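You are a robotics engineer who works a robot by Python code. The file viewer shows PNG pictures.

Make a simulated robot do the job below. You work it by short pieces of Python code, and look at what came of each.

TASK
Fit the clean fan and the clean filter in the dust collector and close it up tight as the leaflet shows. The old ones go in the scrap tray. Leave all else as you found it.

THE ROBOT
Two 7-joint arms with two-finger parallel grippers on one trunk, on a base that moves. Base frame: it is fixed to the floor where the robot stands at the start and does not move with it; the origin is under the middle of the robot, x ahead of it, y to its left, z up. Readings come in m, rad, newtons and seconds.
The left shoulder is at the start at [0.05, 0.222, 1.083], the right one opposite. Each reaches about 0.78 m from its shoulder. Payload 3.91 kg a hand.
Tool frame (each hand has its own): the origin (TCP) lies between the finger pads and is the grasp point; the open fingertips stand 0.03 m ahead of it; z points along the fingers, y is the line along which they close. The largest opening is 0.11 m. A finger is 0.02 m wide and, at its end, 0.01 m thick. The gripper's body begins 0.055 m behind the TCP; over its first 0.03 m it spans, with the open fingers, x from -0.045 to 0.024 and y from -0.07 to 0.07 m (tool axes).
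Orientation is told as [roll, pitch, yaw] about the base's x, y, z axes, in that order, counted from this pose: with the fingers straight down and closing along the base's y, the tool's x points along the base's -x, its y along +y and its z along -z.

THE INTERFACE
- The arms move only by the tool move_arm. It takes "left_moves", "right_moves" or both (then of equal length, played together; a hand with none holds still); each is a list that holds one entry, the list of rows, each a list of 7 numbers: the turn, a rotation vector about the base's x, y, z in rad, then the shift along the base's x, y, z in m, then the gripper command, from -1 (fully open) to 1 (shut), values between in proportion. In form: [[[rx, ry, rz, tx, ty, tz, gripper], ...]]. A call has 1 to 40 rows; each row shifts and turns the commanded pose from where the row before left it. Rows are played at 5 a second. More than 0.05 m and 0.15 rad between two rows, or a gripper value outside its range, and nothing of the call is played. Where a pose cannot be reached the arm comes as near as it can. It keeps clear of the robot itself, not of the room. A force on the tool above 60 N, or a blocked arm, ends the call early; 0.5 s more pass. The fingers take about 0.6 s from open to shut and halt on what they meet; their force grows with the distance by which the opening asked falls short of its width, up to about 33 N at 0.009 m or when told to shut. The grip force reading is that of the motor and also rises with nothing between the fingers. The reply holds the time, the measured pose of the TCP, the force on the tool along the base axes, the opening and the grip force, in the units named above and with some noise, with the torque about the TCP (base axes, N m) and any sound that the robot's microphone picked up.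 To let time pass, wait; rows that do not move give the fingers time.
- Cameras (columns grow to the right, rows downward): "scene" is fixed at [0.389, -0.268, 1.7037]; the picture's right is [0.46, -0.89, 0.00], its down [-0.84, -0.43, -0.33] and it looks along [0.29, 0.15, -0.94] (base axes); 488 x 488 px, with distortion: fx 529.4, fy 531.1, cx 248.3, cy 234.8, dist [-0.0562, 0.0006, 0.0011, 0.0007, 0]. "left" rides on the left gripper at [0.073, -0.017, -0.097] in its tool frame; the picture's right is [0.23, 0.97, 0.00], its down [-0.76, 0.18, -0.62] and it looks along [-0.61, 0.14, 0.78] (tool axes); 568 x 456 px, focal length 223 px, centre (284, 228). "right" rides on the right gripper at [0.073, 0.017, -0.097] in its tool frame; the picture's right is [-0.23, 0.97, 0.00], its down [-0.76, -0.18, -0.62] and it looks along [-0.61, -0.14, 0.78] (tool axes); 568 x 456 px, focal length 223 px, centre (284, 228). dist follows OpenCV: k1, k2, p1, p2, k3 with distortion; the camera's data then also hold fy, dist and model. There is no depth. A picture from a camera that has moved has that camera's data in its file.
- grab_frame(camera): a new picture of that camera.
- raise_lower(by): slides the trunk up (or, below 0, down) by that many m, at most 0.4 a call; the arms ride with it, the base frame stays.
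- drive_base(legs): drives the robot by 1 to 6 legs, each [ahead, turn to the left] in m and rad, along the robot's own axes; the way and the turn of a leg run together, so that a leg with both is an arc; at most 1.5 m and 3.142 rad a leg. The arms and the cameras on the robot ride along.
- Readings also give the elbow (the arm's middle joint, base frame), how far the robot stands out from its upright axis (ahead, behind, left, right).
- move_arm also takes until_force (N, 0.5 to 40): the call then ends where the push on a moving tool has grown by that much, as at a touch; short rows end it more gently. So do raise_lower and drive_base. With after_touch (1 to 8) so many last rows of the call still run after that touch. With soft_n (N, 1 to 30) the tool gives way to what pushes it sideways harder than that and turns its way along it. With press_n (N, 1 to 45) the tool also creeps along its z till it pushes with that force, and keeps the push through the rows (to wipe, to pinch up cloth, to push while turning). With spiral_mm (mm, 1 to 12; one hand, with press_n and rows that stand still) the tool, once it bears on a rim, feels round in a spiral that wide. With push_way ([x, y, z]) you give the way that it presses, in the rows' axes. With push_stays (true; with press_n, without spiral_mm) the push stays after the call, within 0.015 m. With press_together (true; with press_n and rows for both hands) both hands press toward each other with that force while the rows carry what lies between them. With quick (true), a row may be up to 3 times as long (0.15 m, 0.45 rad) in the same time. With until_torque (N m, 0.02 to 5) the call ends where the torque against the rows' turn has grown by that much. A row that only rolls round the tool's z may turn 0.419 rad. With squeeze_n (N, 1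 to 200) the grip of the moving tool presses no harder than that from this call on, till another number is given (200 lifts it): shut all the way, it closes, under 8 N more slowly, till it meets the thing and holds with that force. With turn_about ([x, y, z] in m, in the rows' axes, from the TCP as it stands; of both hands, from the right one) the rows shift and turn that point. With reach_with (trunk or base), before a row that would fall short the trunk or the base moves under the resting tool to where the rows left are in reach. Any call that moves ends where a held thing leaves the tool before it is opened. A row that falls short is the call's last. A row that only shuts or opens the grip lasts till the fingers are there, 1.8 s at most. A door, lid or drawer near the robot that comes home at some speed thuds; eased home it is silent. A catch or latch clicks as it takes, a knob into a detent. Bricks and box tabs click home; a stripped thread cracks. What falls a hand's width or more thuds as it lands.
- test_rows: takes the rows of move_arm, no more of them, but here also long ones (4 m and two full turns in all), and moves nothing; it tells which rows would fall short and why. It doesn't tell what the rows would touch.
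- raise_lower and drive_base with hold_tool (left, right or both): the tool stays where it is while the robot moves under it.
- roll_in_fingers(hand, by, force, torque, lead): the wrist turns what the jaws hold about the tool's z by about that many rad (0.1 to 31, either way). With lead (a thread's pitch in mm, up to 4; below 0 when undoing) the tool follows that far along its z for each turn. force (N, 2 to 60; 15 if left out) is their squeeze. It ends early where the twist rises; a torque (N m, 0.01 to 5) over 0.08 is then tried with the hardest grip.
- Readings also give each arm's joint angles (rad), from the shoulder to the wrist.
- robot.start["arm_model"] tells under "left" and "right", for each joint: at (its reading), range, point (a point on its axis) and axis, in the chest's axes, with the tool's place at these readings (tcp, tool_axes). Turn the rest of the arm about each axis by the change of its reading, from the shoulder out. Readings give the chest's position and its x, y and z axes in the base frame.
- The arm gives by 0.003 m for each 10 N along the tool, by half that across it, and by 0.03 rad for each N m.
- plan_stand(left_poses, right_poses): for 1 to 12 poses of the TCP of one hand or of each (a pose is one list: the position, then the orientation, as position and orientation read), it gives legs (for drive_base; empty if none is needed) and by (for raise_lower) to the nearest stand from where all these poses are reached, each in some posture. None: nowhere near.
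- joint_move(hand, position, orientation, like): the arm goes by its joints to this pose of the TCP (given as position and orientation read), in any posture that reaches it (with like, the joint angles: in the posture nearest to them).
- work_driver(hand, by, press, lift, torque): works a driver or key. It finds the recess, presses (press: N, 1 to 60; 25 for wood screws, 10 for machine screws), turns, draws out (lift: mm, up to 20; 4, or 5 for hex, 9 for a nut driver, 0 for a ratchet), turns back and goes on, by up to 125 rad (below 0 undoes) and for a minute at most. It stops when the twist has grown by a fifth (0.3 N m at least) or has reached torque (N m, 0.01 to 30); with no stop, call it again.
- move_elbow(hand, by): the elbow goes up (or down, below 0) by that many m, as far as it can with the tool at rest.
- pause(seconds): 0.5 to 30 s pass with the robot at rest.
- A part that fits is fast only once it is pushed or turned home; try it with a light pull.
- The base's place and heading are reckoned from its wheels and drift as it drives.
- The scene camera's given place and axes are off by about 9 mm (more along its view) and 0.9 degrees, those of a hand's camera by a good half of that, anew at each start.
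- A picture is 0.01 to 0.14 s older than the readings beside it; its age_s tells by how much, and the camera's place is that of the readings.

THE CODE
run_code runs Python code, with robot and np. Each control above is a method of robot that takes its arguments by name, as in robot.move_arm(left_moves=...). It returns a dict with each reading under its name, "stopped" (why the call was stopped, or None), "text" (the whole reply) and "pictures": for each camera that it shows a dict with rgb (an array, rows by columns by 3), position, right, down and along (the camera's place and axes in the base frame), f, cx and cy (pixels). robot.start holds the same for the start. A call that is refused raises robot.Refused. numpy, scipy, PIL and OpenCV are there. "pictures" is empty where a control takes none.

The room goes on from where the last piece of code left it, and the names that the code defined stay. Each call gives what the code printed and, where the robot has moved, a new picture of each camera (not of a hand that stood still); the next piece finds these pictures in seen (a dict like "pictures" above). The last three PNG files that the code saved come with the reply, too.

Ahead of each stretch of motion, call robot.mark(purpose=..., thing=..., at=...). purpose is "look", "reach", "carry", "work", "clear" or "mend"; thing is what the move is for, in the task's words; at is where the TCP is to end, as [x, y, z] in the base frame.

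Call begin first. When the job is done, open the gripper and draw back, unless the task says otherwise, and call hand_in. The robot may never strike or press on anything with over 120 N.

Request:
begin()

```text
The code runs in /workdir/runs/start0.
time: 0.0
left_position: [0.4028, 0.0198, 1.0743]
left_orientation: [0.0, -0.001, 0.0]
left_contact_force: [0.4, -0.8, 0.9]
left_ft_torque: [-0.01, 0.0, -0.01]
left_width: 0.1098
left_gripper_force: 0.1
left_joint angles: [1.911, 0.279, -1.398, 1.555, -1.237, 1.831, -1.792]
left_elbow: [0.3246, 0.2857, 1.1847]
right_position: [0.2808, -0.193, 1.083]
right_orientation: [0.002, 0.001, 0.001]
right_contact_force: [-0.3, 0.4, -0.2]
right_ft_torque: [-0.01, 0.02, 0.02]
right_width: 0.1102
right_gripper_force: 0.1
right_joint angles: [-0.213, 2.353, 0.787, 2.203, -0.7, 1.438, -2.164]
right_elbow: [0.1089, -0.4226, 1.2949]
trunk travel left (down, up): [-0.325, 0.157]
robot x, y, heading: [0.0017, -0.0006, 0.003]
stands out: [0.448, 0.293, 0.347, 0.495]
chest position: [0.0001, 0.0002, 1.0824]
chest axes: [[1.0, 0.0, 0.0], [0.0, 1.0, 0.0], [0.0, 0.0, 1.0]]
at 0 s; pictures: scene, right, left
```

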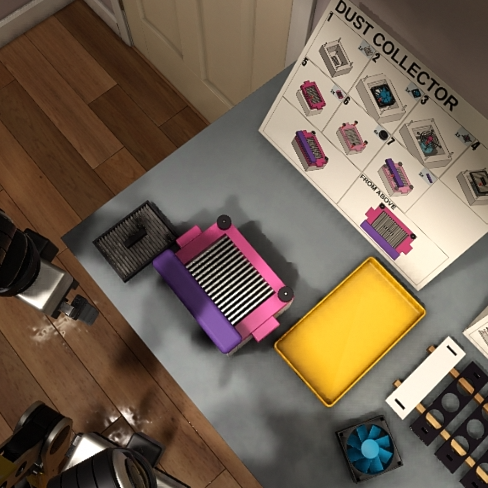

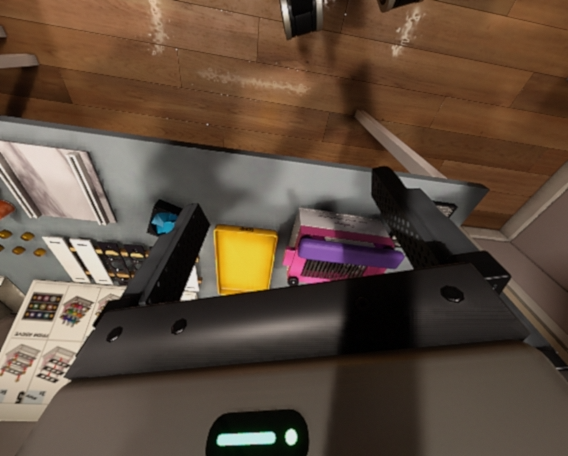

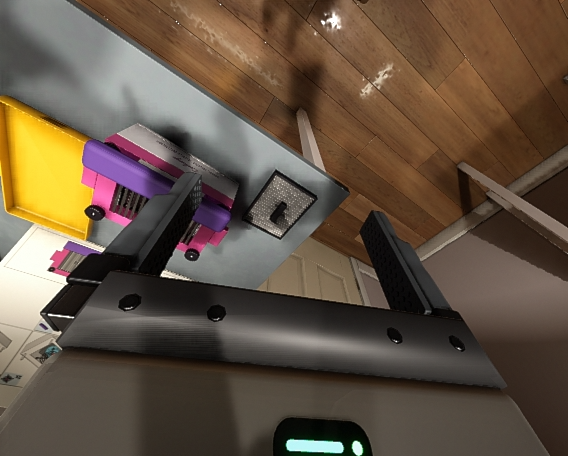

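```python
from PIL import Image
import cv2, json
S=robot.start
print(S.keys())
print(S['text'])
for k,p in S['pictures'].items():
    print(k,{a:(b if a!='rgb' else b.shape) for a,b in p.items()})
print(S['arm_model'])
def up(img,box,s,name):
    x0,y0,x1,y1=box
    im=Image.fromarray(img[y0:y1,x0:x1]).resize((int((x1-x0)*s),int((y1-y0)*s)),Image.LANCZOS); im.save(name); return im
sc=S['pictures']['scene']['rgb']
up(sc,(250,0,488,300),4,'a.png')
up(sc,(80,180,320,380),5,'b.png')
up(sc,(270,240,488,488),4,'c.png')
```

```text
dict_keys(['stopped', 'text', 'time', 'left_position', 'left_orientation', 'left_contact_force', 'left_ft_torque', 'left_width', 'left_gripper_force', 'left_joint angles', 'left_elbow', 'right_position', 'right_orientation', 'right_contact_force', 'right_ft_torque', 'right_width', 'right_gripper_force', 'right_joint angles', 'right_elbow', 'trunk travel left (down, up)', 'robot x, y, heading', 'stands out', 'chest position', 'chest axes', 'pictures', 'arm_model'])
time: 0.0
left_position: [0.4028, 0.0198, 1.0743]
left_orientation: [0.0, -0.001, 0.0]
left_contact_force: [0.4, -0.8, 0.9]
left_ft_torque: [-0.01, 0.0, -0.01]
left_width: 0.1098
left_gripper_force: 0.1
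left_joint angles: [1.911, 0.279, -1.398, 1.555, -1.237, 1.831, -1.792]
left_elbow: [0.3246, 0.2857, 1.1847]
right_position: [0.2808, -0.193, 1.083]
right_orientation: [0.002, 0.001, 0.001]
right_contact_force: [-0.3, 0.4, -0.2]
right_ft_torque: [-0.01, 0.02, 0.02]
right_width: 0.1102
right_gripper_force: 0.1
right_joint angles: [-0.213, 2.353, 0.787, 2.203, -0.7, 1.438, -2.164]
right_elbow: [0.1089, -0.4226, 1.2949]
trunk travel left (down, up): [-0.325, 0.157]
robot x, y, heading: [0.0017, -0.0006, 0.003]
stands out: [0.448, 0.293, 0.347, 0.495]
chest position: [0.0001, 0.0002, 1.0824]
chest axes: [[1.0, 0.0, 0.0], [0.0, 1.0, 0.0], [0.0, 0.0, 1.0]]
scene {'position': array([ 0.389 , -0.268 ,  1.7037]), 'right': array([ 0.4587, -0.8886,  0.    ]), 'down': array([-0.8387, -0.4329, -0.3305]), 'along': array([ 0.2937,  0.1516, -0.9438]), 'f': 529.4, 'cx': 248.3, 'cy': 234.8, 'fy': 531.1, 'dist': array([-0.0562,  0.0006,  0.0011,  0.0007,  0.    ]), 'model': 'radial', 'age_s': 0.058, 'rgb': (488, 488, 3)}
right {'position': array([ 0.2086, -0.1762,  1.18  ]), 'right': array([0.2281, 0.9736, 0.003 ]), 'down': array([ 0.7611, -0.1803,  0.6231]), 'along': array([ 0.6072, -0.1398, -0.7821]), 'f': 222.9, 'cx': 284.0, 'cy': 228.0, 'age_s': 0.025, 'rgb': (456, 568, 3)}
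left {'position': array([0.3301, 0.0017, 1.172 ]), 'right': array([-0.2272,  0.9738,  0.0016]), 'down': array([0.7619, 0.1768, 0.6232]), 'along': array([ 0.6065,  0.1429, -0.7821]), 'f': 222.9, 'cx': 284.0, 'cy': 228.0, 'age_s': 0.035, 'rgb': (456, 568, 3)}
{'left': {'at': [1.91061, 0.28013, -1.39783, 1.55561, -1.23691, 1.83172, -1.79298], 'range': [[-1.15192, 2.96706], [-0.40143, 2.56563], [-2.56563, 2.56563], [0.03491, 2.51327], [-2.86234, 2.86234], [-2.00713, 2.00713], [-3.00197, 3.00197]], 'point': [[0.05, 0.1578, 0.0], [0.05, 0.2222, 0.0], [0.1309, 0.2469, 0.0286], [0.3236, 0.2856, 0.1004], [0.3613, 0.2045, 0.1305], [0.4031, 0.02, 0.181], [0.4031, 0.02, 0.126]], 'axis': [[0.0, -1.0, 0.0], [-0.3333, 0.0, 0.9428], [-0.9061, -0.2765, -0.3203], [0.3732, -0.1654, -0.9129], [-0.2131, 0.9424, -0.2579], [0.9754, 0.2205, -0.0002], [0.0002, 0.0, 1.0]], 'slides': [False, False, False, False, False, False, False], 'tcp': [0.403, 0.02, -0.009], 'tool_axes': [[-1.0, -0.0001, 0.0002], [-0.0001, 1.0, 0.0], [-0.0002, 0.0, -1.0]]}, 'right': {'at': [-0.21258, 2.3527, 0.78645, 2.20278, -0.7004, 1.43763, -2.16456], 'range': [[-1.15192, 2.96706], [-0.40143, 2.56563], [-2.56563, 2.56563], [0.03491, 2.51327], [-2.86234, 2.86234], [-2.00713, 2.00713], [-3.00197, 3.00197]], 'point': [[0.05, -0.1578, 0.0], [0.05, -0.2222, 0.0], [0.0633, -0.2856, 0.0615], [0.1102, -0.4234, 0.2118], [0.1731, -0.3532, 0.2149], [0.2817, -0.1923, 0.1892], [0.2818, -0.1922, 0.1342]], 'axis': [[0.0, -1.0, 0.0], [-0.9775, 0.0, 0.211], [0.1487, -0.7095, 0.6888], [-0.5862, 0.4977, 0.6392], [0.5547, 0.8217, -0.1311], [-0.8288, 0.5596, 0.0004], [0.0006, 0.0017, -1.0]], 'slides': [False, False, False, False, False, False, False], 'tcp': [0.2819, -0.192, -0.0008], 'tool_axes': [[-1.0, 0.0002, -0.0006], [0.0002, 1.0, 0.0017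], [0.0006, 0.0017, -1.0]]}}
at 0 s; pictures: a.png, b.png, c.png
```

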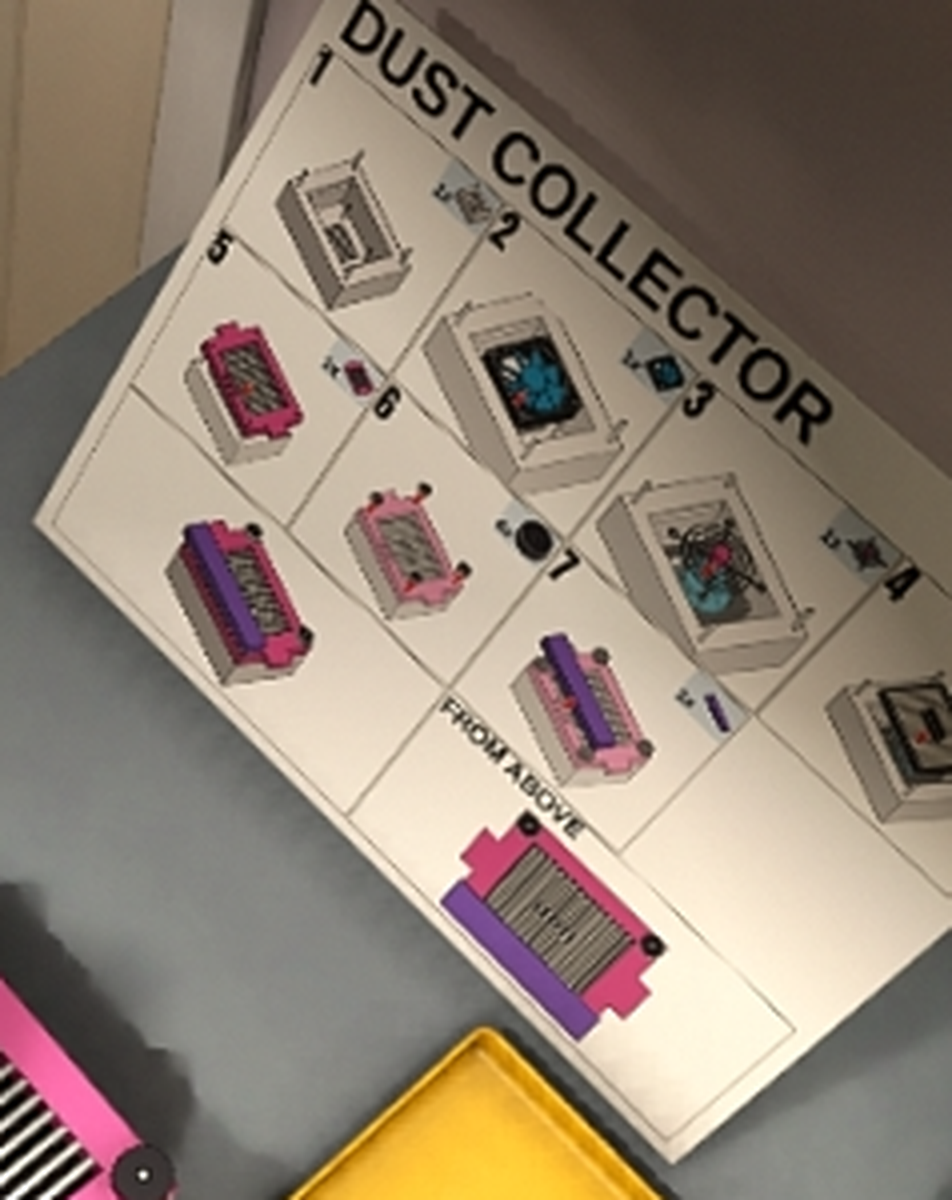

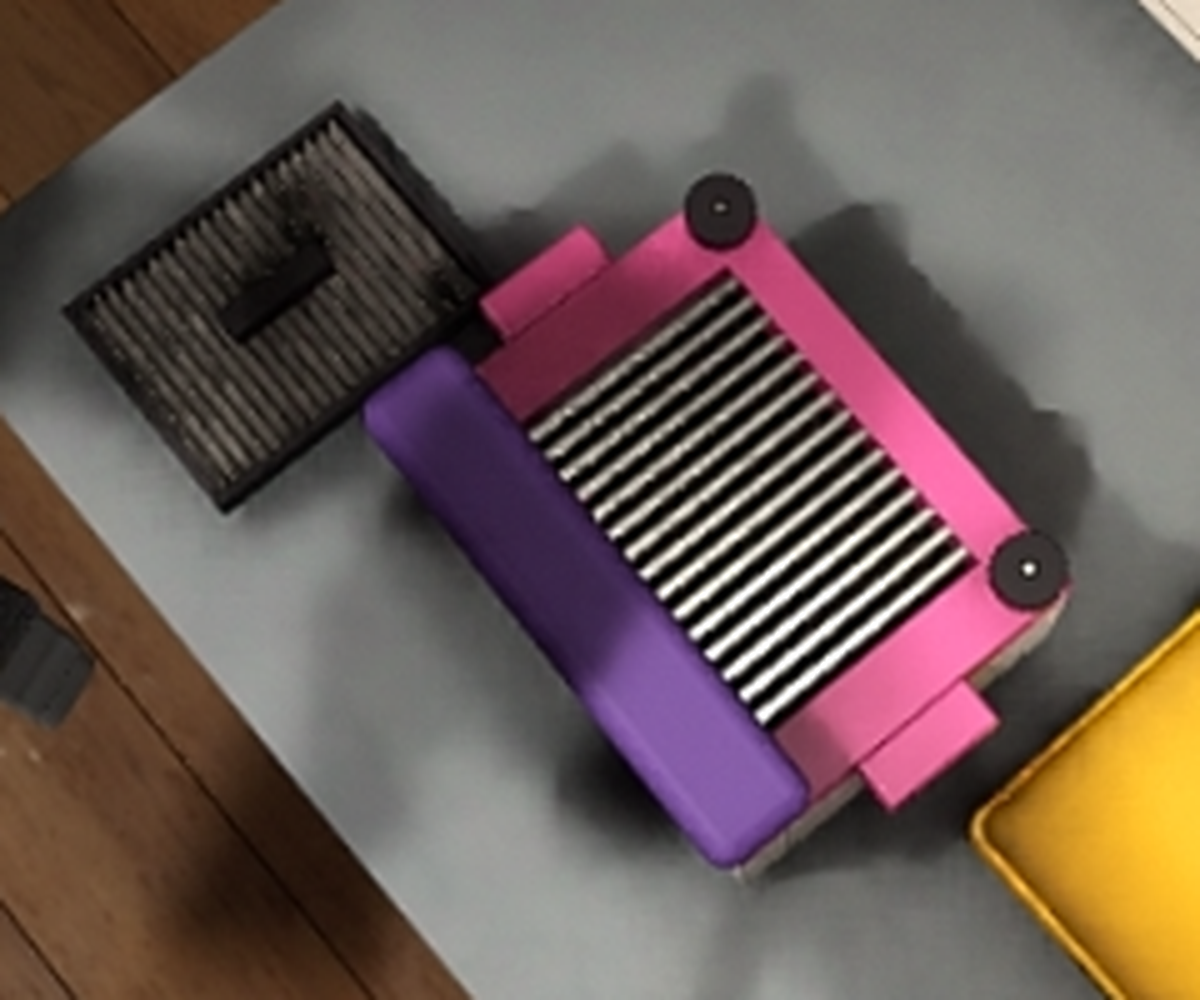

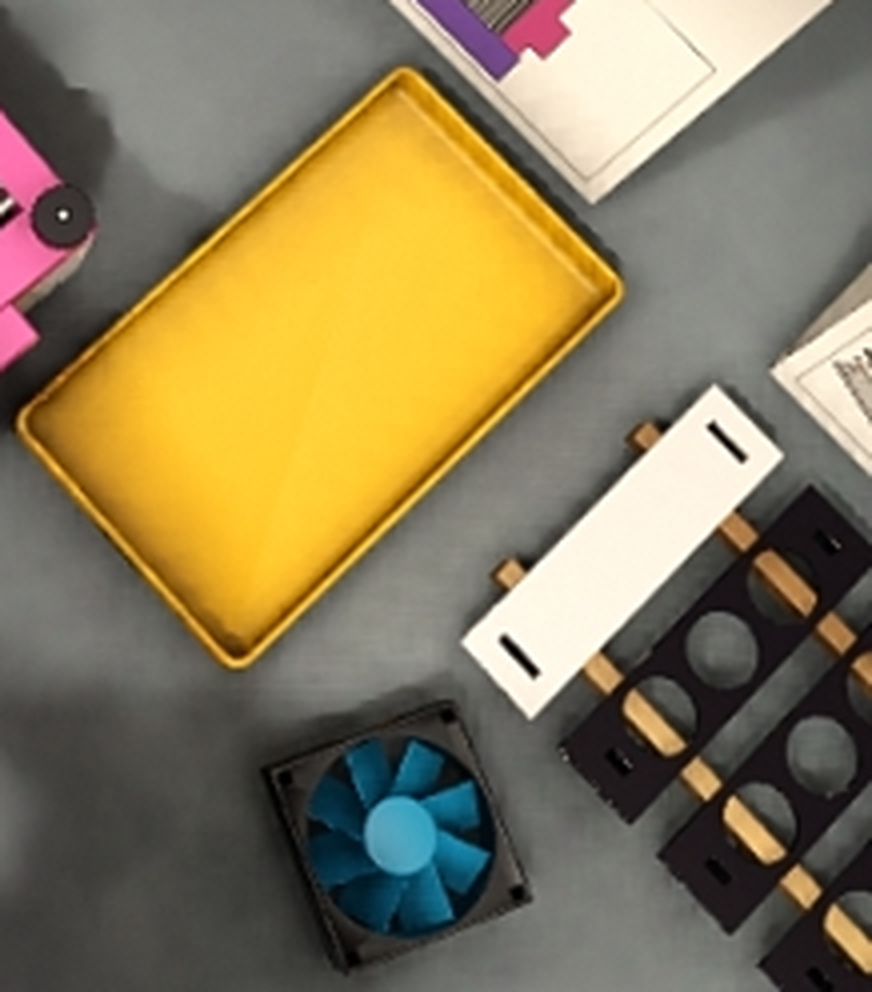

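```python
def grab(cam,n=1):
    ims=[];p=None
    for i in range(n):
        r=robot.grab_frame(camera=cam)
        p=r['pictures'][cam]; ims.append(p['rgb'].astype(np.float32))
    p=dict(p); p['rgb']=np.clip(np.mean(ims,0),0,255).round().astype(np.uint8); p['fl']=np.mean(ims,0)
    return p
P0={c:grab(c,8) for c in ['scene','left','right']}
sc=P0['scene']['rgb']
up(P0['left']['rgb'],(60,100,340,290),5,'a.png')
up(P0['right']['rgb'],(0,120,300,430),4,'b.png')
up(P0['right']['rgb'],(200,170,500,320),5,'c.png')
```

```text
at 0 s; pictures: a.png, b.png, c.png
```

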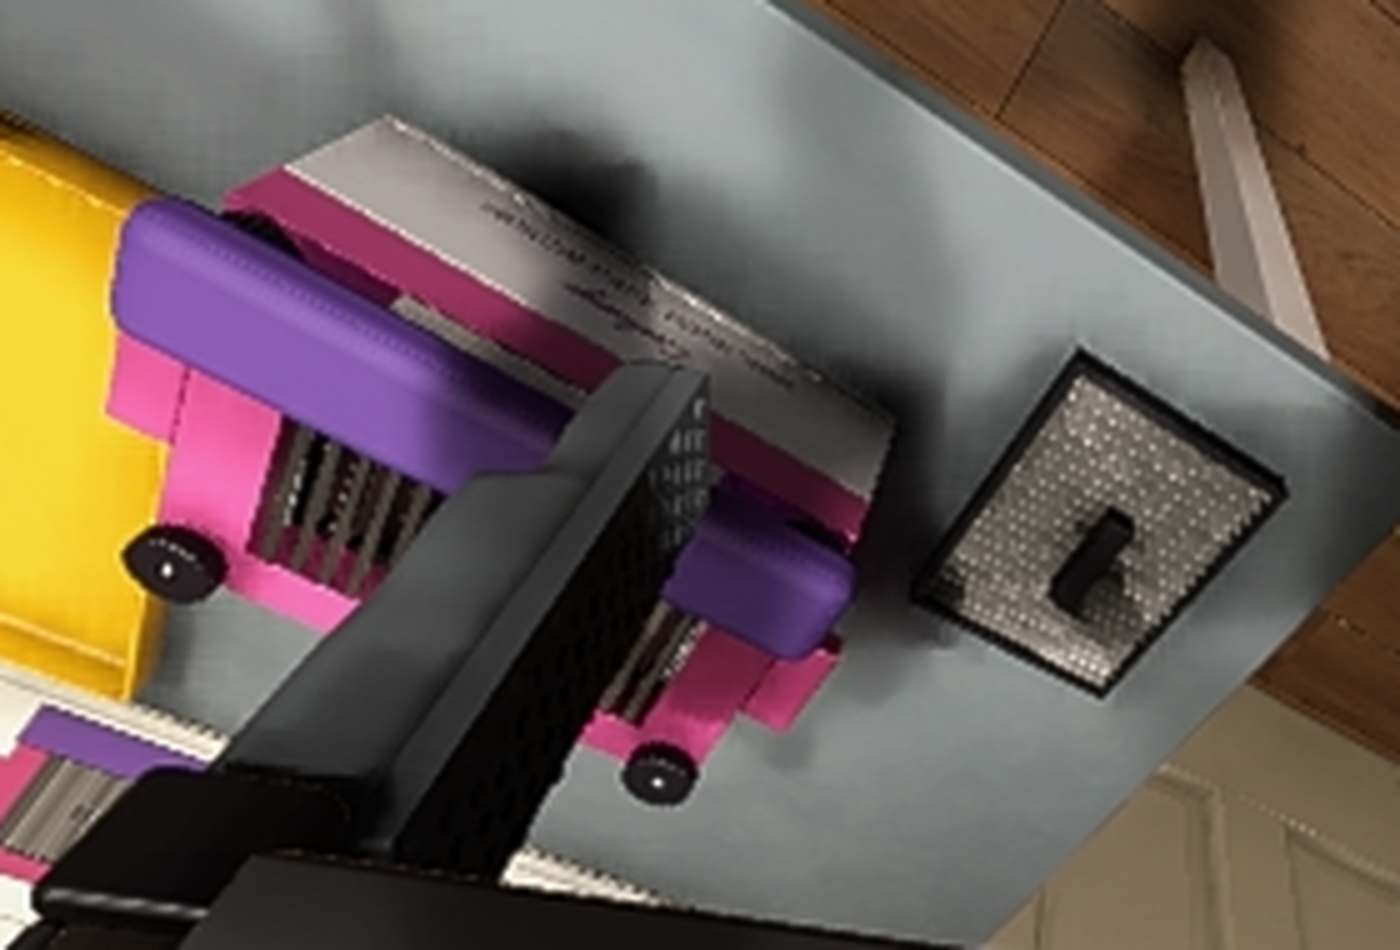

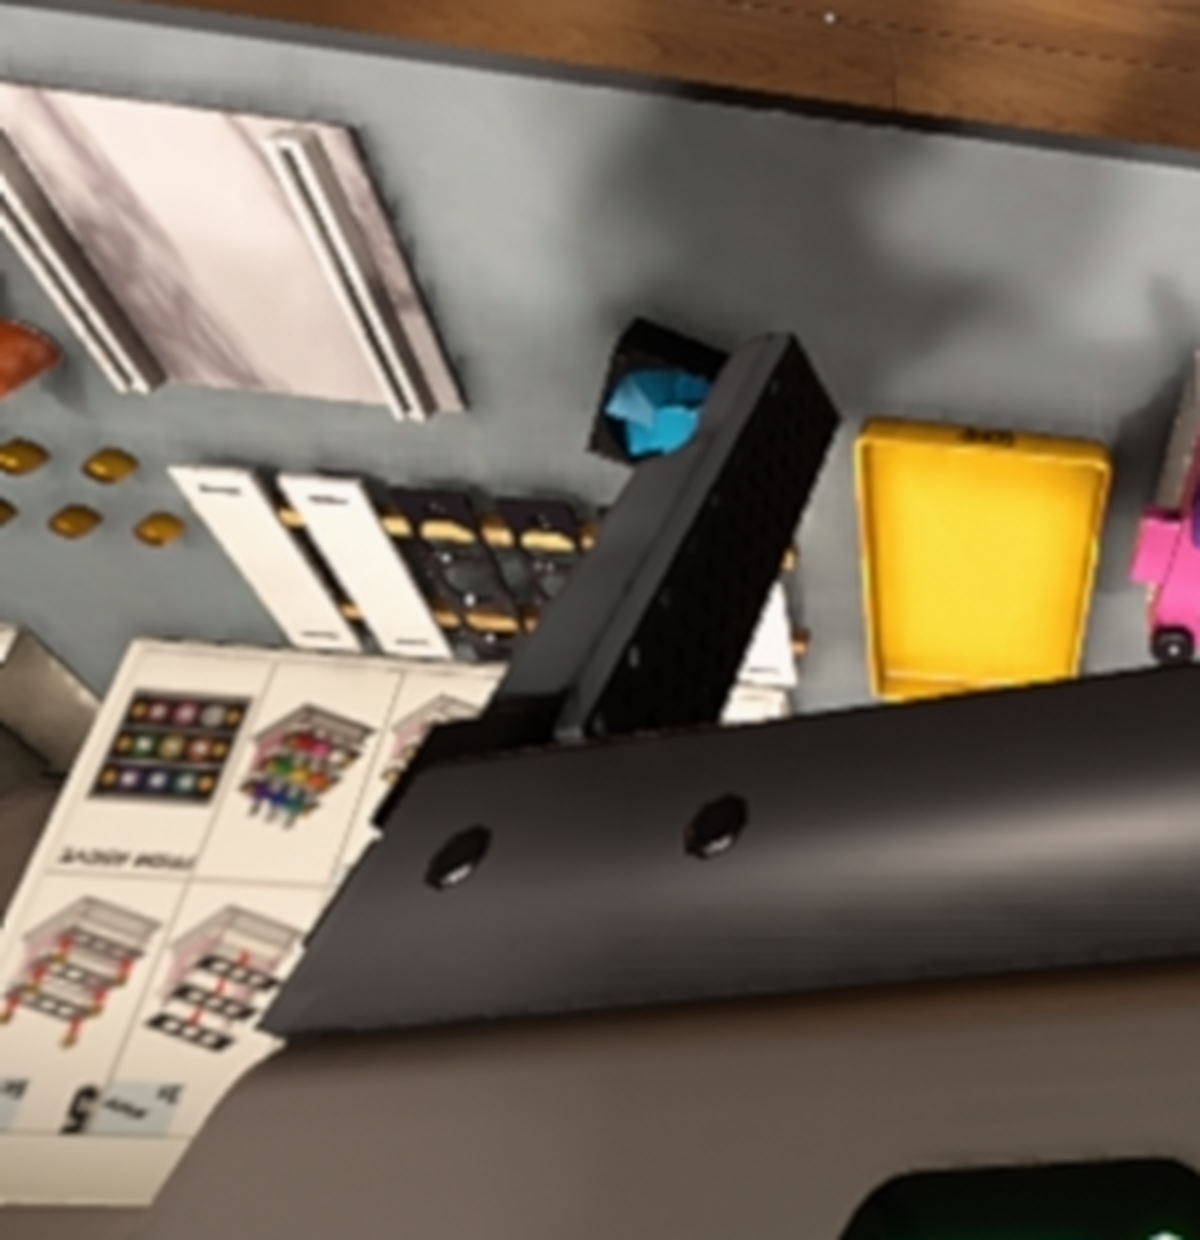

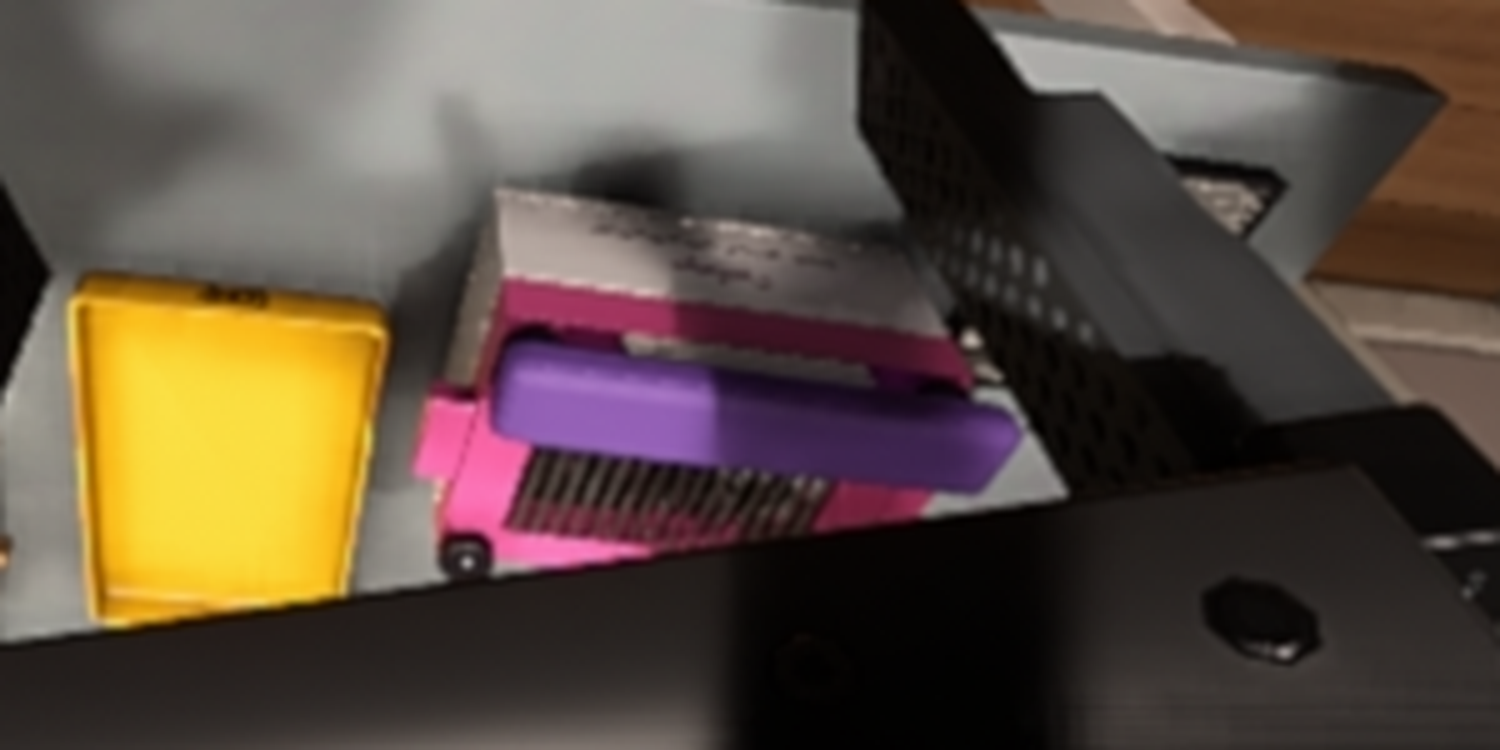

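```python
def ray(p,u,v):
    if 'dist' in p:
        K=np.array([[p['f'],0,p['cx']],[0,p['fy'],p['cy']],[0,0,1]])
        x,y=cv2.undistortPoints(np.array([[[u,v]]],float),K,np.array(p['dist']))[0,0]
    else:
        x=(u-p['cx'])/p['f']; y=(v-p['cy'])/p['f']
    d=x*np.array(p['right'])+y*np.array(p['down'])+np.array(p['along'])
    return np.array(p['position']),d/np.linalg.norm(d)
def proj(p,X):
    X=np.asarray(X,float); D=X-np.array(p['position'])
    z=D@np.array(p['along']); x=D@np.array(p['right'])/z; y=D@np.array(p['down'])/z
    if 'dist' in p:
        k1,k2,p1,p2,k3=p['dist']; r2=x*x+y*y; c=1+k1*r2+k2*r2*r2+k3*r2**3
        x,y=x*c+2*p1*x*y+p2*(r2+2*x*x), y*c+p1*(r2+2*y*y)+2*p2*x*y
    return np.stack([p['cx']+p['f']*x,p['cy']+p.get('fy',p['f'])*y],-1)
def onz(p,u,v,z):
    o,d=ray(p,u,v); return o+d*(z-o[2])/d[2]
def tri(*obs):
    A=np.zeros((3,3));b=np.zeros(3);R=[]
    for p,u,v in obs:
        o,d=ray(p,u,v); M=np.eye(3)-np.outer(d,d); A+=M;b+=M@o;R.append((M,o))
    X=np.linalg.solve(A,b); return X,[round(float(np.linalg.norm(M@(X-o))),4) for M,o in R]
def uv(box,s,x,y): return (box[0]+(x+0.5)/s-0.5, box[1]+(y+0.5)/s-0.5)
bs=(80,180); bl=(60,100); br=(200,170)
def T3(name,s=None,l=None,r=None):
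    o=[]
    if s: o.append((P0['scene'],*uv(bs,5,*s)))
    if l: o.append((P0['left'],*uv(bl,5,*l)))
    if r: o.append((P0['right'],*uv(br,5,*r)))
    X,e=tri(*o); print(name,X.round(4),e); return X
T3('nut far right',(1028,568),(167,570),(467,562))
T3('nut far left',(719,207),(657,782))
T3('filter c1',(65,312),(1287,490))
T3('filter c2',(226,512),(1080,350))
T3('filter c3',(337,103),(1103,695))
T3('box bottom near right',(740,880),(388,117),(497,190))
T3('tab right far',(998,720),(108,410),(415,470))
T3('tab left far',(583,227),(783,732))
T3('grille far right',(978,564),(248,550),(505,527))
# leaflet
src=np.float32([uv((250,0),4,*q) for q in [(327,47),(52,523),(667,1140),(795,1030)]])
K=np.array([[529.4,0,248.3],[0,531.1,234.8],[0,0,1]])
und=cv2.undistort(cv2.resize(sc,None,fx=1,fy=1),K,P0['scene']['dist'])
src=np.float32([uv((250,0),4,*q) for q in [(327,47),(52,523),(667,1140),(900,552)]])
dst=np.float32([[50,100],[50,1000],[1400,1000],[1062,100]])
H=cv2.getPerspectiveTransform(src,dst)
out=cv2.warpPerspective(sc,H,(1500,1080),flags=cv2.INTER_LANCZOS4)
Image.fromarray(out).save('a.png')
```

```text
nut far right [ 0.5829 -0.2378  0.8897] [0.0047, 0.0037, 0.0064]
nut far left [ 0.6421 -0.092   0.8968] [0.0007, 0.0007]
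filter c1 [0.526  0.1134 0.8123] [0.0026, 0.0026]
filter c2 [0.4905 0.0258 0.8094] [0.0015, 0.0015]
filter c3 [0.6395 0.0679 0.8136] [0.0022, 0.0022]
box bottom near right [ 0.463  -0.1967  0.8019] [0.0064, 0.0035, 0.0071]
tab right far [ 0.5381 -0.2499  0.8757] [0.0045, 0.0035, 0.006]
tab left far [ 0.6193 -0.0525  0.885 ] [0.0003, 0.0003]
grille far right [ 0.5802 -0.2216  0.8767] [0.0038, 0.004, 0.0055]
at 0 s; pictures: a.png
```

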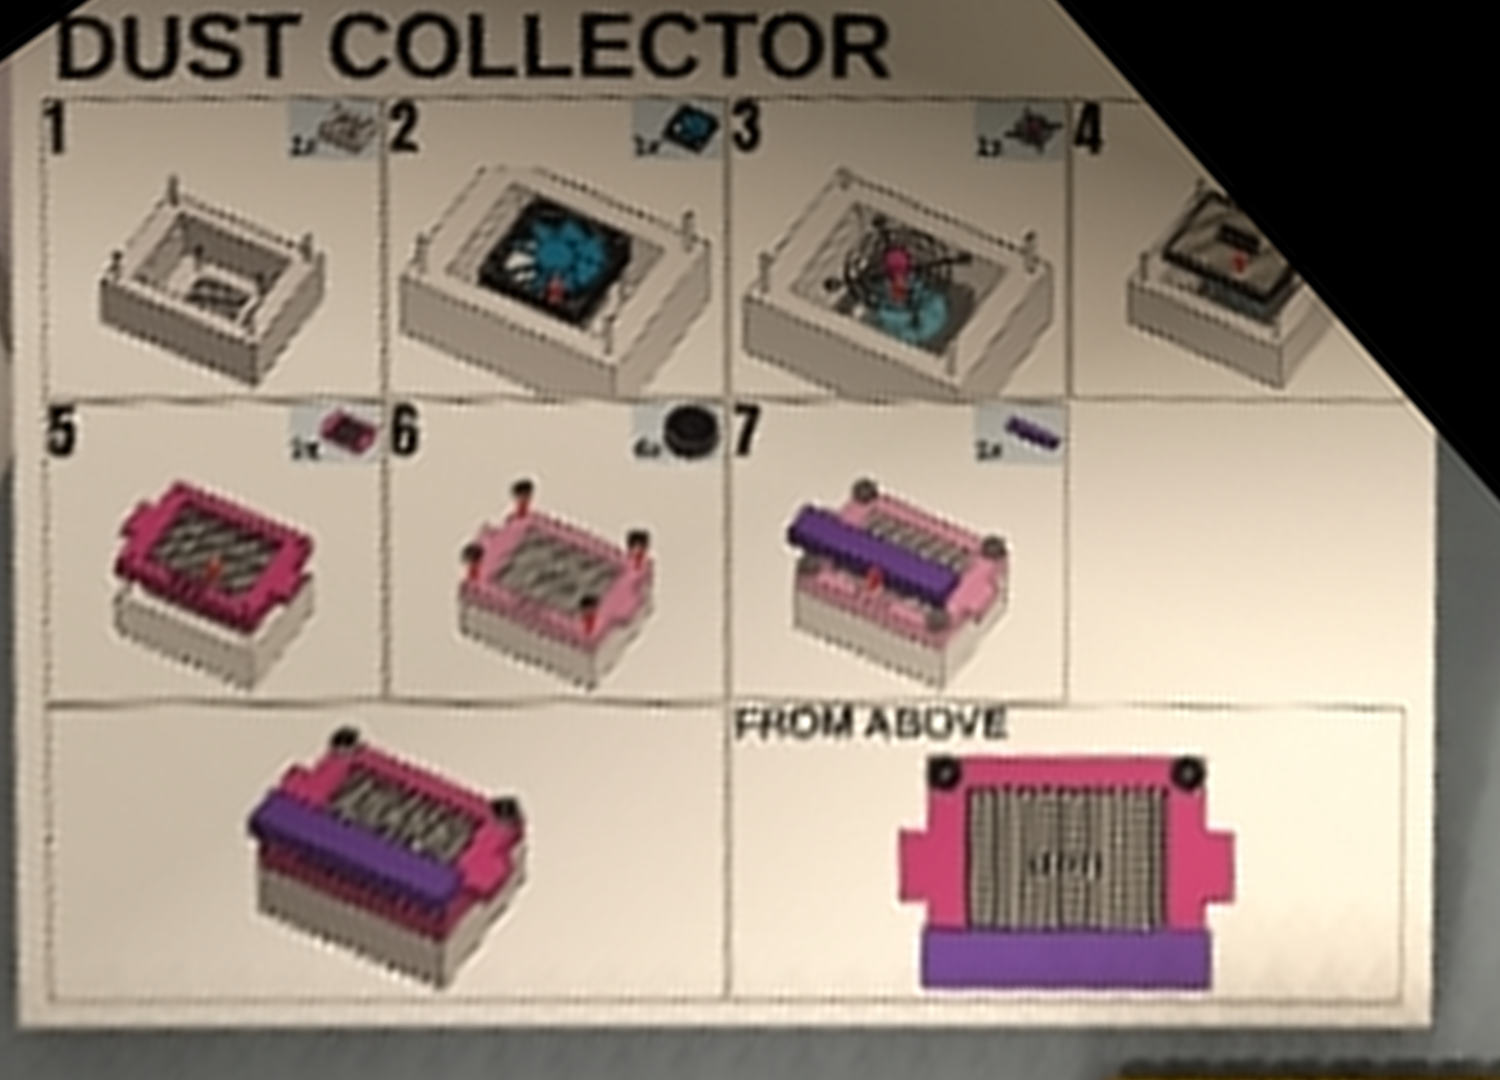

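```python
from PIL import ImageDraw
def ortho(p,z,xr,yr,res,name=None,grid=0.05,gain=1.0,gamma=1.0):
    # picture: up = +x, left = +y
    xs=np.arange(xr[1],xr[0],-res); ys=np.arange(yr[1],yr[0],-res)
    X,Y=np.meshgrid(xs,ys,indexing='ij')
    W=np.stack([X,Y,np.full_like(X,z)],-1)
    q=proj(p,W).astype(np.float32)
    bad=((W-np.array(p['position']))@np.array(p['along']))<=0.005
    q[bad]=-10
    o=cv2.remap(p['rgb'],q[...,0],q[...,1],cv2.INTER_CUBIC)
    o=(255*np.clip(gain*o/255.,0,1)**gamma).astype(np.uint8)
    im=Image.fromarray(o); d=ImageDraw.Draw(im,'RGBA')
    if grid:
        for x in np.arange(np.ceil(xr[0]/grid)*grid,xr[1],grid):
            r=(xr[1]-x)/res; d.line([(0,r),(im.width,r)],fill=(0,255,0,90)); d.text((2,r),'%.3f'%x,fill=(0,255,0,255))
        for y in np.arange(np.ceil(yr[0]/grid)*grid,yr[1],grid):
            c=(yr[1]-y)/res; d.line([(c,0),(c,im.height)],fill=(0,255,0,90)); d.text((c+2,2),'%.3f'%y,fill=(0,255,0,255))
    if name: im.save(name)
    return im
ortho(P0['scene'],0.80,(0.2,1.0),(-0.7,0.25),0.0008,'a.png')
ortho(P0['scene'],0.882,(0.42,0.70),(-0.3,0.02),0.0003,'b.png',0.02)
ortho(P0['right'],0.80,(0.1,1.0),(-1.2,0.25),0.0012,'c.png',0.1)
```

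```text
at 0 s; pictures: a.png, b.png, c.png
```

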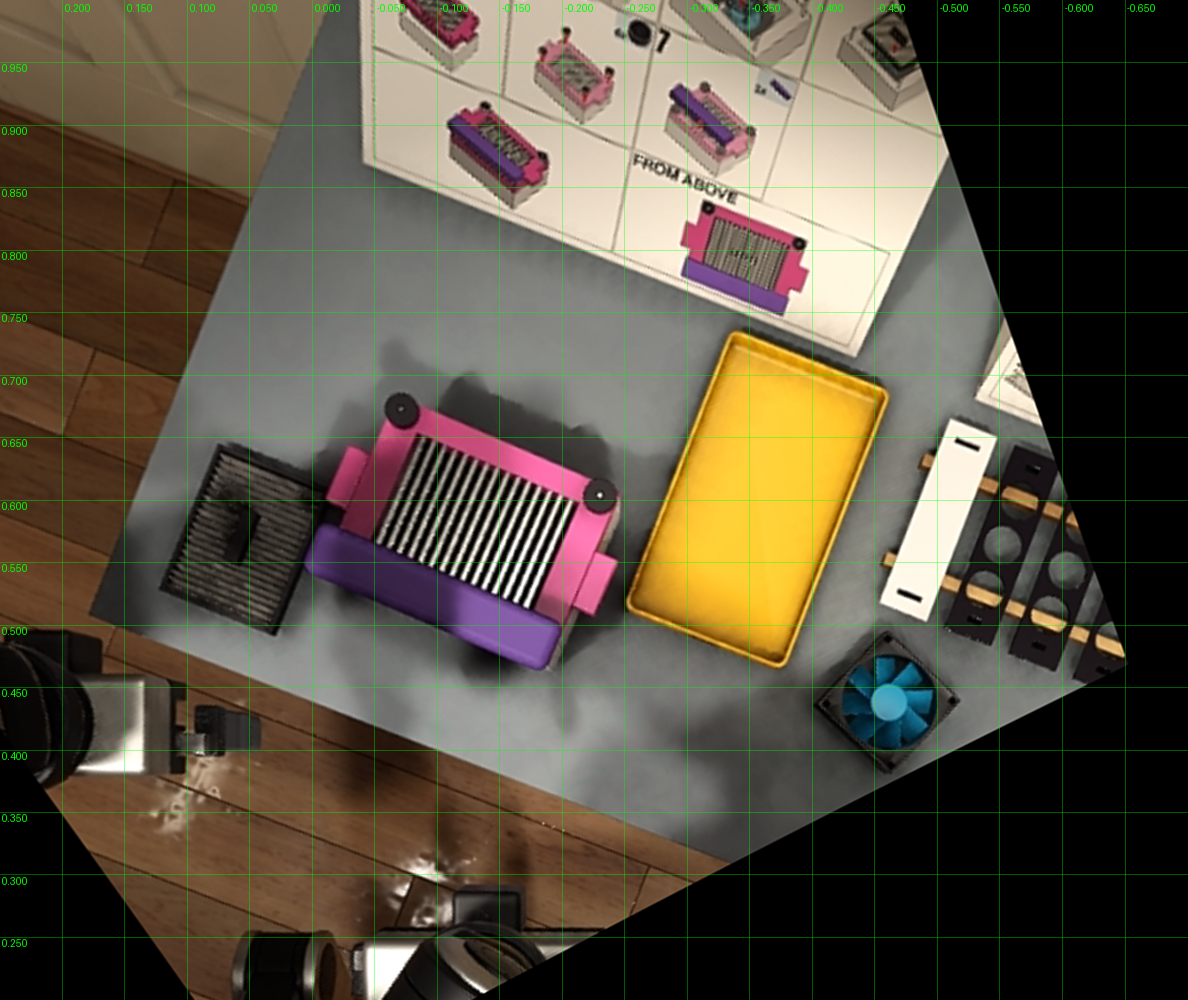

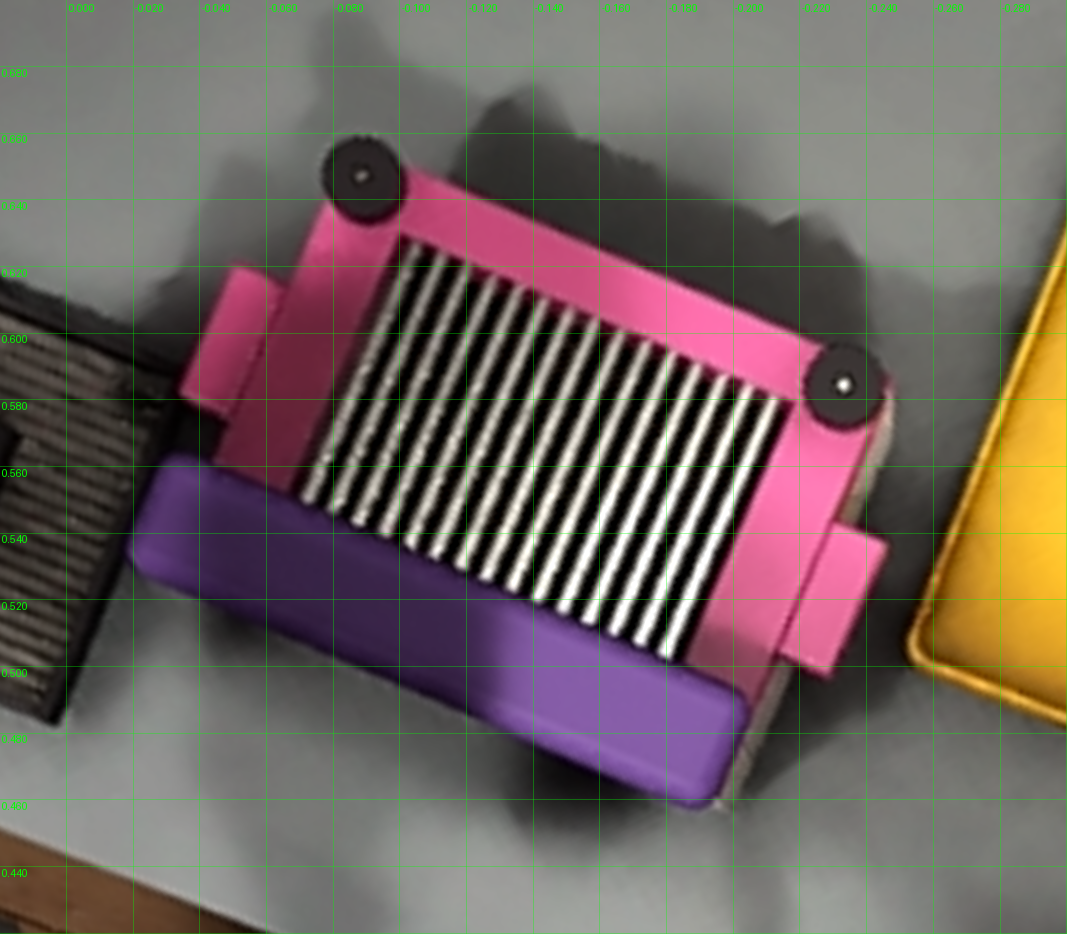

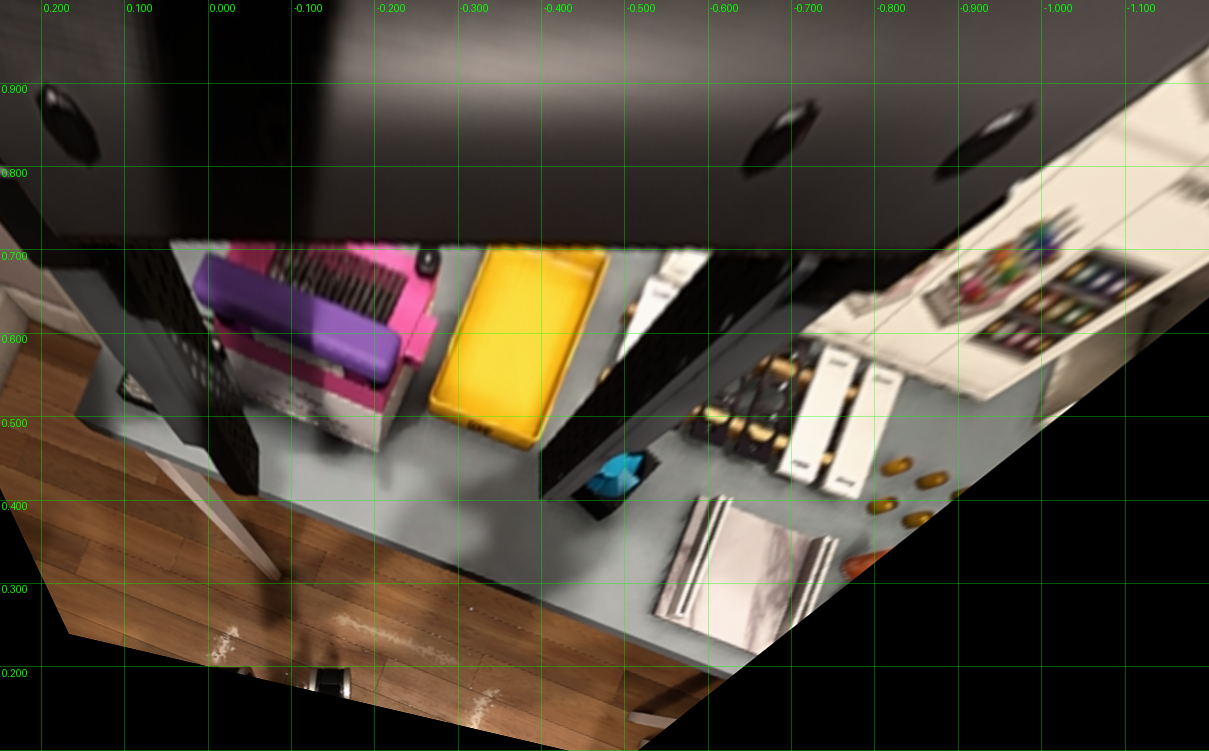

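```python
print('leg foot',onz(P0['left'],301,110,0.0),onz(P0['right'],358,112,0.0))
print('leg2 foot', onz(P0['right'],36,60,0.0))
print('wheel',onz(P0['right'],303,38,0.06),onz(P0['right'],400,8,0.06))
T3('purple near right top',(725,862),(135,215),(505,350))
T3('purple far right top',(808,800),(115,320),(497,430))
T3('purple far left top',(445,347),(800,658),(980,492))
T3('purple near left top',(365,410),(852,585),(1020,430))
th=np.radians(-23.5); A=np.array([np.cos(th),np.sin(th),0]); L=np.array([-np.sin(th),np.cos(th),0]); C=np.array([0.558,-0.14,0])
def W(a,l,z): return C+a*A+l*L+[0,0,z]
lp=[[*W(0.055,0.078,0.90),0,0,th-0.8],[*W(-0.055,0.078,0.90),0,0,th-0.8],[*W(0.16,0.095,0.83),0,0,th-np.pi/2],[*W(-0.05,0,0.92),0,0,th-np.pi/2],[0.57,0.06,0.84,0,0,th],[*W(0,0,0.85),0,0,th]]
rp=[[*W(0.055,-0.078,0.90),0,0,th+0.8],[*W(-0.055,-0.078,0.90),0,0,th+0.8],[*W(0.16,-0.095,0.83),0,0,th+np.pi/2],[*W(0,0,0.84),0,0,th],[0.435,-0.46,0.83,0,0,-0.8],[*W(0.18,-0.185,0.83),0,0,th]]
lp=[[float(x) for x in q] for q in lp]; rp=[[float(x) for x in q] for q in rp]
r=robot.plan_stand(left_poses=lp,right_poses=rp); print(r['text'])
```

```text
leg foot [0.52597952 0.13195427 0.        ] [0.51480557 0.11977153 0.        ]
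leg2 foot [ 0.00154485 -1.19831657  0.        ]
wheel [ 0.18973235 -0.09356115  0.06      ] [0.18830186 0.26105793 0.06      ]
purple near right top [ 0.4576 -0.1991  0.9074] [0.0061, 0.0054, 0.0078]
purple far right top [ 0.4855 -0.2099  0.9119] [0.0032, 0.0037, 0.0045]
purple far left top [ 0.5584 -0.0439  0.91  ] [0.0043, 0.0022, 0.0046]
purple near left top [ 0.5298 -0.0314  0.9078] [0.0045, 0.0018, 0.0047]
legs: [[0.0, -0.588], [0.2704, 0.0], [0.0, 0.326]]
by: 0.1
at 0 s; pictures: scene
```

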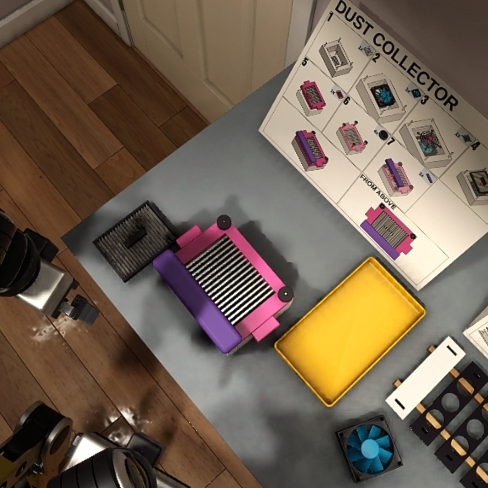

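```python
from scipy.spatial.transform import Rotation as Rot
from scipy.optimize import least_squares
AM=S['arm_model']
R0=np.diag([-1.,1,-1])
def Rof(o): return Rot.from_euler('xyz',o).as_matrix()@R0
def fk(h,q,pts=False):
    m=AM[h]; R=np.eye(3); t=np.zeros(3); P=[];Ax=[]
    for i in range(7):
        p=np.array(m['point'][i]); a=np.array(m['axis'][i]); a=a/np.linalg.norm(a)
        P.append(R@p+t); Ax.append(R@a)
        Ri=Rot.from_rotvec(a*(q[i]-m['at'][i])).as_matrix()
        t=t+R@(p-Ri@p); R=R@Ri
    X=R@np.array(m['tcp'])+t; Rt=R@np.array(m['tool_axes']).T
    return (X,Rt,np.array(P),np.array(Ax)) if pts else (X,Rt)
def ik(h,X,Rt,q0,it=60):
    rg=np.array(AM[h]['range']); q=np.array(q0,float); mid=rg.mean(1)
    for k in range(it):
        x,R,P,Ax=fk(h,q,True)
        e=np.r_[X-x,0.3*Rot.from_matrix(Rt@R.T).as_rotvec()]
        if np.linalg.norm(e)<2e-4 and k>8: break
        J=np.vstack([np.cross(Ax,x-P).T,0.3*Ax.T])
        Ji=J.T@np.linalg.inv(J@J.T+1e-4*np.eye(6))
        g=-((q-mid)/(rg[:,1]-mid))**5*0.15*(k<30)
        dq=Ji@e+(np.eye(7)-Ji@J)@g
        dq*=min(1,0.3/(np.abs(dq).max()+1e-9))
        q=np.clip(q+dq,rg[:,0],rg[:,1])
    return q,np.linalg.norm(e),np.minimum(q-rg[:,0],rg[:,1]-q)
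def evalstand(a,l,hd,cz,poses):
    B=W(a,l,cz); Rb=Rot.from_euler('z',hd).as_matrix()
    for nm,h,p in poses:
        X=Rb.T@(np.array(p[:3])-B); Rt=Rb.T@Rof(p[3:])
        q,e,mg=ik(h,X,Rt,S[h+'_joint angles'])
        P=fk(h,q,True)[2]
        print('%-14s %-5s err %.3f margin %.2f j%d'%(nm,h,e,mg.min(),mg.argmin()+1),q.round(2),'elbow',(P[3]+[0,0,cz]).round(2))
poses=[('nutFL','left',lp[0]),('nutNL','left',lp[1]),('lid back','left',lp[2]),('rest','left',lp[3]),('filter','left',[0.57,0.06,0.84,0,0,th]),('mid','left',lp[5]),('earL','left',[*W(0,0.095,0.89),0,0,th-np.pi/2]),
('lid front','left',[*W(-0.075,-0.15,0.83),0,0,th-np.pi/2]),
('nutFR','right',rp[0]),('nutNR','right',rp[1]),('lid back','right',rp[2]),('mid','right',rp[3]),('fan','right',[0.435,-0.46,0.83,0,0,0.785]),('fan','right',rp[4]),('tray','right',rp[5]),('earR','right',[*W(0,-0.095,0.89),0,0,th+np.pi/2]),('lid front','right',[*W(-0.075,-0.34,0.83),0,0,th+np.pi/2])]
evalstand(-0.40,-0.03,th,1.08,poses); print()
evalstand(-0.38,-0.03,th,1.15,poses)
```

```text
nutFL          left  err 0.000 margin 0.19 j7 [ 1.62  0.55 -1.6   1.68 -1.53  1.56 -2.81] elbow [0.31 0.36 1.09]
nutNL          left  err 0.000 margin 0.37 j4 [ 1.63  0.67 -1.6   2.14 -1.53  1.55 -2.48] elbow [0.29 0.39 1.09]
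lid back       left  err 0.289 margin 0.00 j7 [ 1.5   0.34 -1.67  1.09 -1.57  1.43 -3.  ] elbow [0.34 0.3  1.06]
rest           left  err 0.039 margin 0.00 j7 [ 1.59  0.39 -1.49  1.97 -1.52  1.65 -3.  ] elbow [0.33 0.32 1.09]
filter         left  err 0.000 margin 0.25 j4 [ 1.49  1.08 -1.68  2.26 -1.71  1.46 -1.95] elbow [0.21 0.48 1.07]
mid            left  err 0.000 margin 0.58 j6 [ 1.58  0.36 -1.72  1.77 -1.59  1.43 -1.73] elbow [0.34 0.31 1.08]
earL           left  err 0.133 margin 0.00 j7 [ 1.59  0.68 -1.59  1.94 -1.56  1.56 -3.  ] elbow [0.29 0.39 1.08]
lid front      left  err 0.002 margin 0.00 j7 [ 1.56 -0.13 -1.76  1.57 -1.58  1.38 -3.  ] elbow [0.34 0.16 1.07]
nutFR          right err 0.124 margin 0.00 j1 [-1.15  2.57  1.17  1.64 -1.26  1.27 -2.76] elbow [ 0.29 -0.37  1.18]
nutNR          right err 0.073 margin 0.00 j1 [-1.15  2.57  1.23  2.05 -1.35  1.25 -2.4 ] elbow [ 0.29 -0.37  1.18]
lid back       right err 0.408 margin 0.00 j1 [-1.15  2.57  1.27  1.25 -1.22  1.25 -3.  ] elbow [ 0.29 -0.37  1.18]
mid            right err 0.218 margin 0.00 j1 [-1.15  2.57  1.14  1.79 -1.38  1.12 -1.62] elbow [ 0.29 -0.37  1.18]
fan            right err 0.186 margin 0.00 j1 [-1.15  2.07  0.88  1.87 -1.48  1.18 -3.  ] elbow [ 0.2  -0.48  1.13]
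fan            right err 0.000 margin 0.25 j1 [-0.9   2.29  0.44  1.87 -1.26  0.91 -2.09] elbow [ 0.22 -0.44  1.19]
tray           right err 0.179 margin 0.00 j1 [-1.15  2.57  0.87  1.14 -1.04  1.11 -2.53] elbow [ 0.29 -0.37  1.17]
earR           right err 0.163 margin 0.00 j1 [-1.15  2.57  1.22  1.88 -1.35  1.27 -3.  ] elbow [ 0.29 -0.37  1.18]
lid front      right err 0.247 margin 0.00 j7 [-0.73  2.    0.35  2.23 -1.57  1.05 -3.  ] elbow [ 0.15 -0.49  1.16]

nutFL          left  err 0.000 margin 0.25 j7 [ 1.5   0.57 -1.68  1.75 -1.65  1.44 -2.75] elbow [0.31 0.37 1.13]
nutNL          left  err 0.000 margin 0.32 j4 [ 1.5   0.67 -1.72  2.19 -1.73  1.45 -2.41] elbow [0.29 0.39 1.13]
lid back       left  err 0.275 margin 0.00 j7 [ 1.43  0.35 -1.8   1.13 -1.58  1.27 -3.  ] elbow [0.33 0.31 1.11]
rest           left  err 0.017 margin 0.00 j7 [ 1.66  0.37 -1.79  2.03 -1.59  1.36 -3.  ] elbow [0.33 0.31 1.17]
filter         left  err 0.000 margin 0.26 j4 [ 1.33  1.07 -1.78  2.25 -1.94  1.32 -1.9 ] elbow [0.2  0.47 1.11]
mid            left  err 0.000 margin 0.67 j6 [ 1.44  0.35 -1.79  1.79 -1.75  1.34 -1.67] elbow [0.33 0.31 1.11]
earL           left  err 0.110 margin 0.00 j7 [ 1.73  0.63 -2.01  2.   -1.59  1.21 -3.  ] elbow [0.3  0.38 1.18]
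lid front      left  err 0.000 margin 0.04 j7 [ 1.4  -0.16 -1.85  1.55 -1.74  1.32 -2.96] elbow [0.34 0.16 1.1 ]
nutFR          right err 0.147 margin 0.00 j1 [-1.15  2.57  1.02  1.73 -1.34  1.07 -2.66] elbow [ 0.29 -0.37  1.25]
nutNR          right err 0.110 margin 0.00 j1 [-1.15  2.57  1.05  2.12 -1.52  1.07 -2.27] elbow [ 0.29 -0.37  1.25]
lid back       right err 0.410 margin 0.00 j1 [-1.15  2.57  1.14  1.35 -1.24  1.05 -3.  ] elbow [ 0.29 -0.37  1.25]
mid            right err 0.257 margin 0.00 j1 [-1.15  2.57  1.02  1.86 -1.53  0.96 -1.48] elbow [ 0.29 -0.37  1.25]
fan            right err 0.165 margin 0.00 j1 [-1.15  2.19  0.59  1.87 -1.52  0.88 -3.  ] elbow [ 0.22 -0.46  1.21]
fan            right err 0.000 margin 0.08 j1 [-1.07  2.33  0.38  1.87 -1.4   0.72 -1.98] elbow [ 0.24 -0.43  1.23]
tray           right err 0.207 margin 0.00 j1 [-1.15  2.57  0.75  1.23 -1.04  0.92 -2.48] elbow [ 0.29 -0.37  1.24]
earR           right err 0.164 margin 0.00 j1 [-1.15  2.57  1.02  1.94 -1.45  1.04 -3.  ] elbow [ 0.29 -0.37  1.25]
lid front      right err 0.182 margin 0.00 j2 [-0.89  2.57 -0.09  2.2  -1.61  0.23 -3.  ] elbow [ 0.26 -0.39  1.29]
at 0 s; pictures: none, as the robot has not moved
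```

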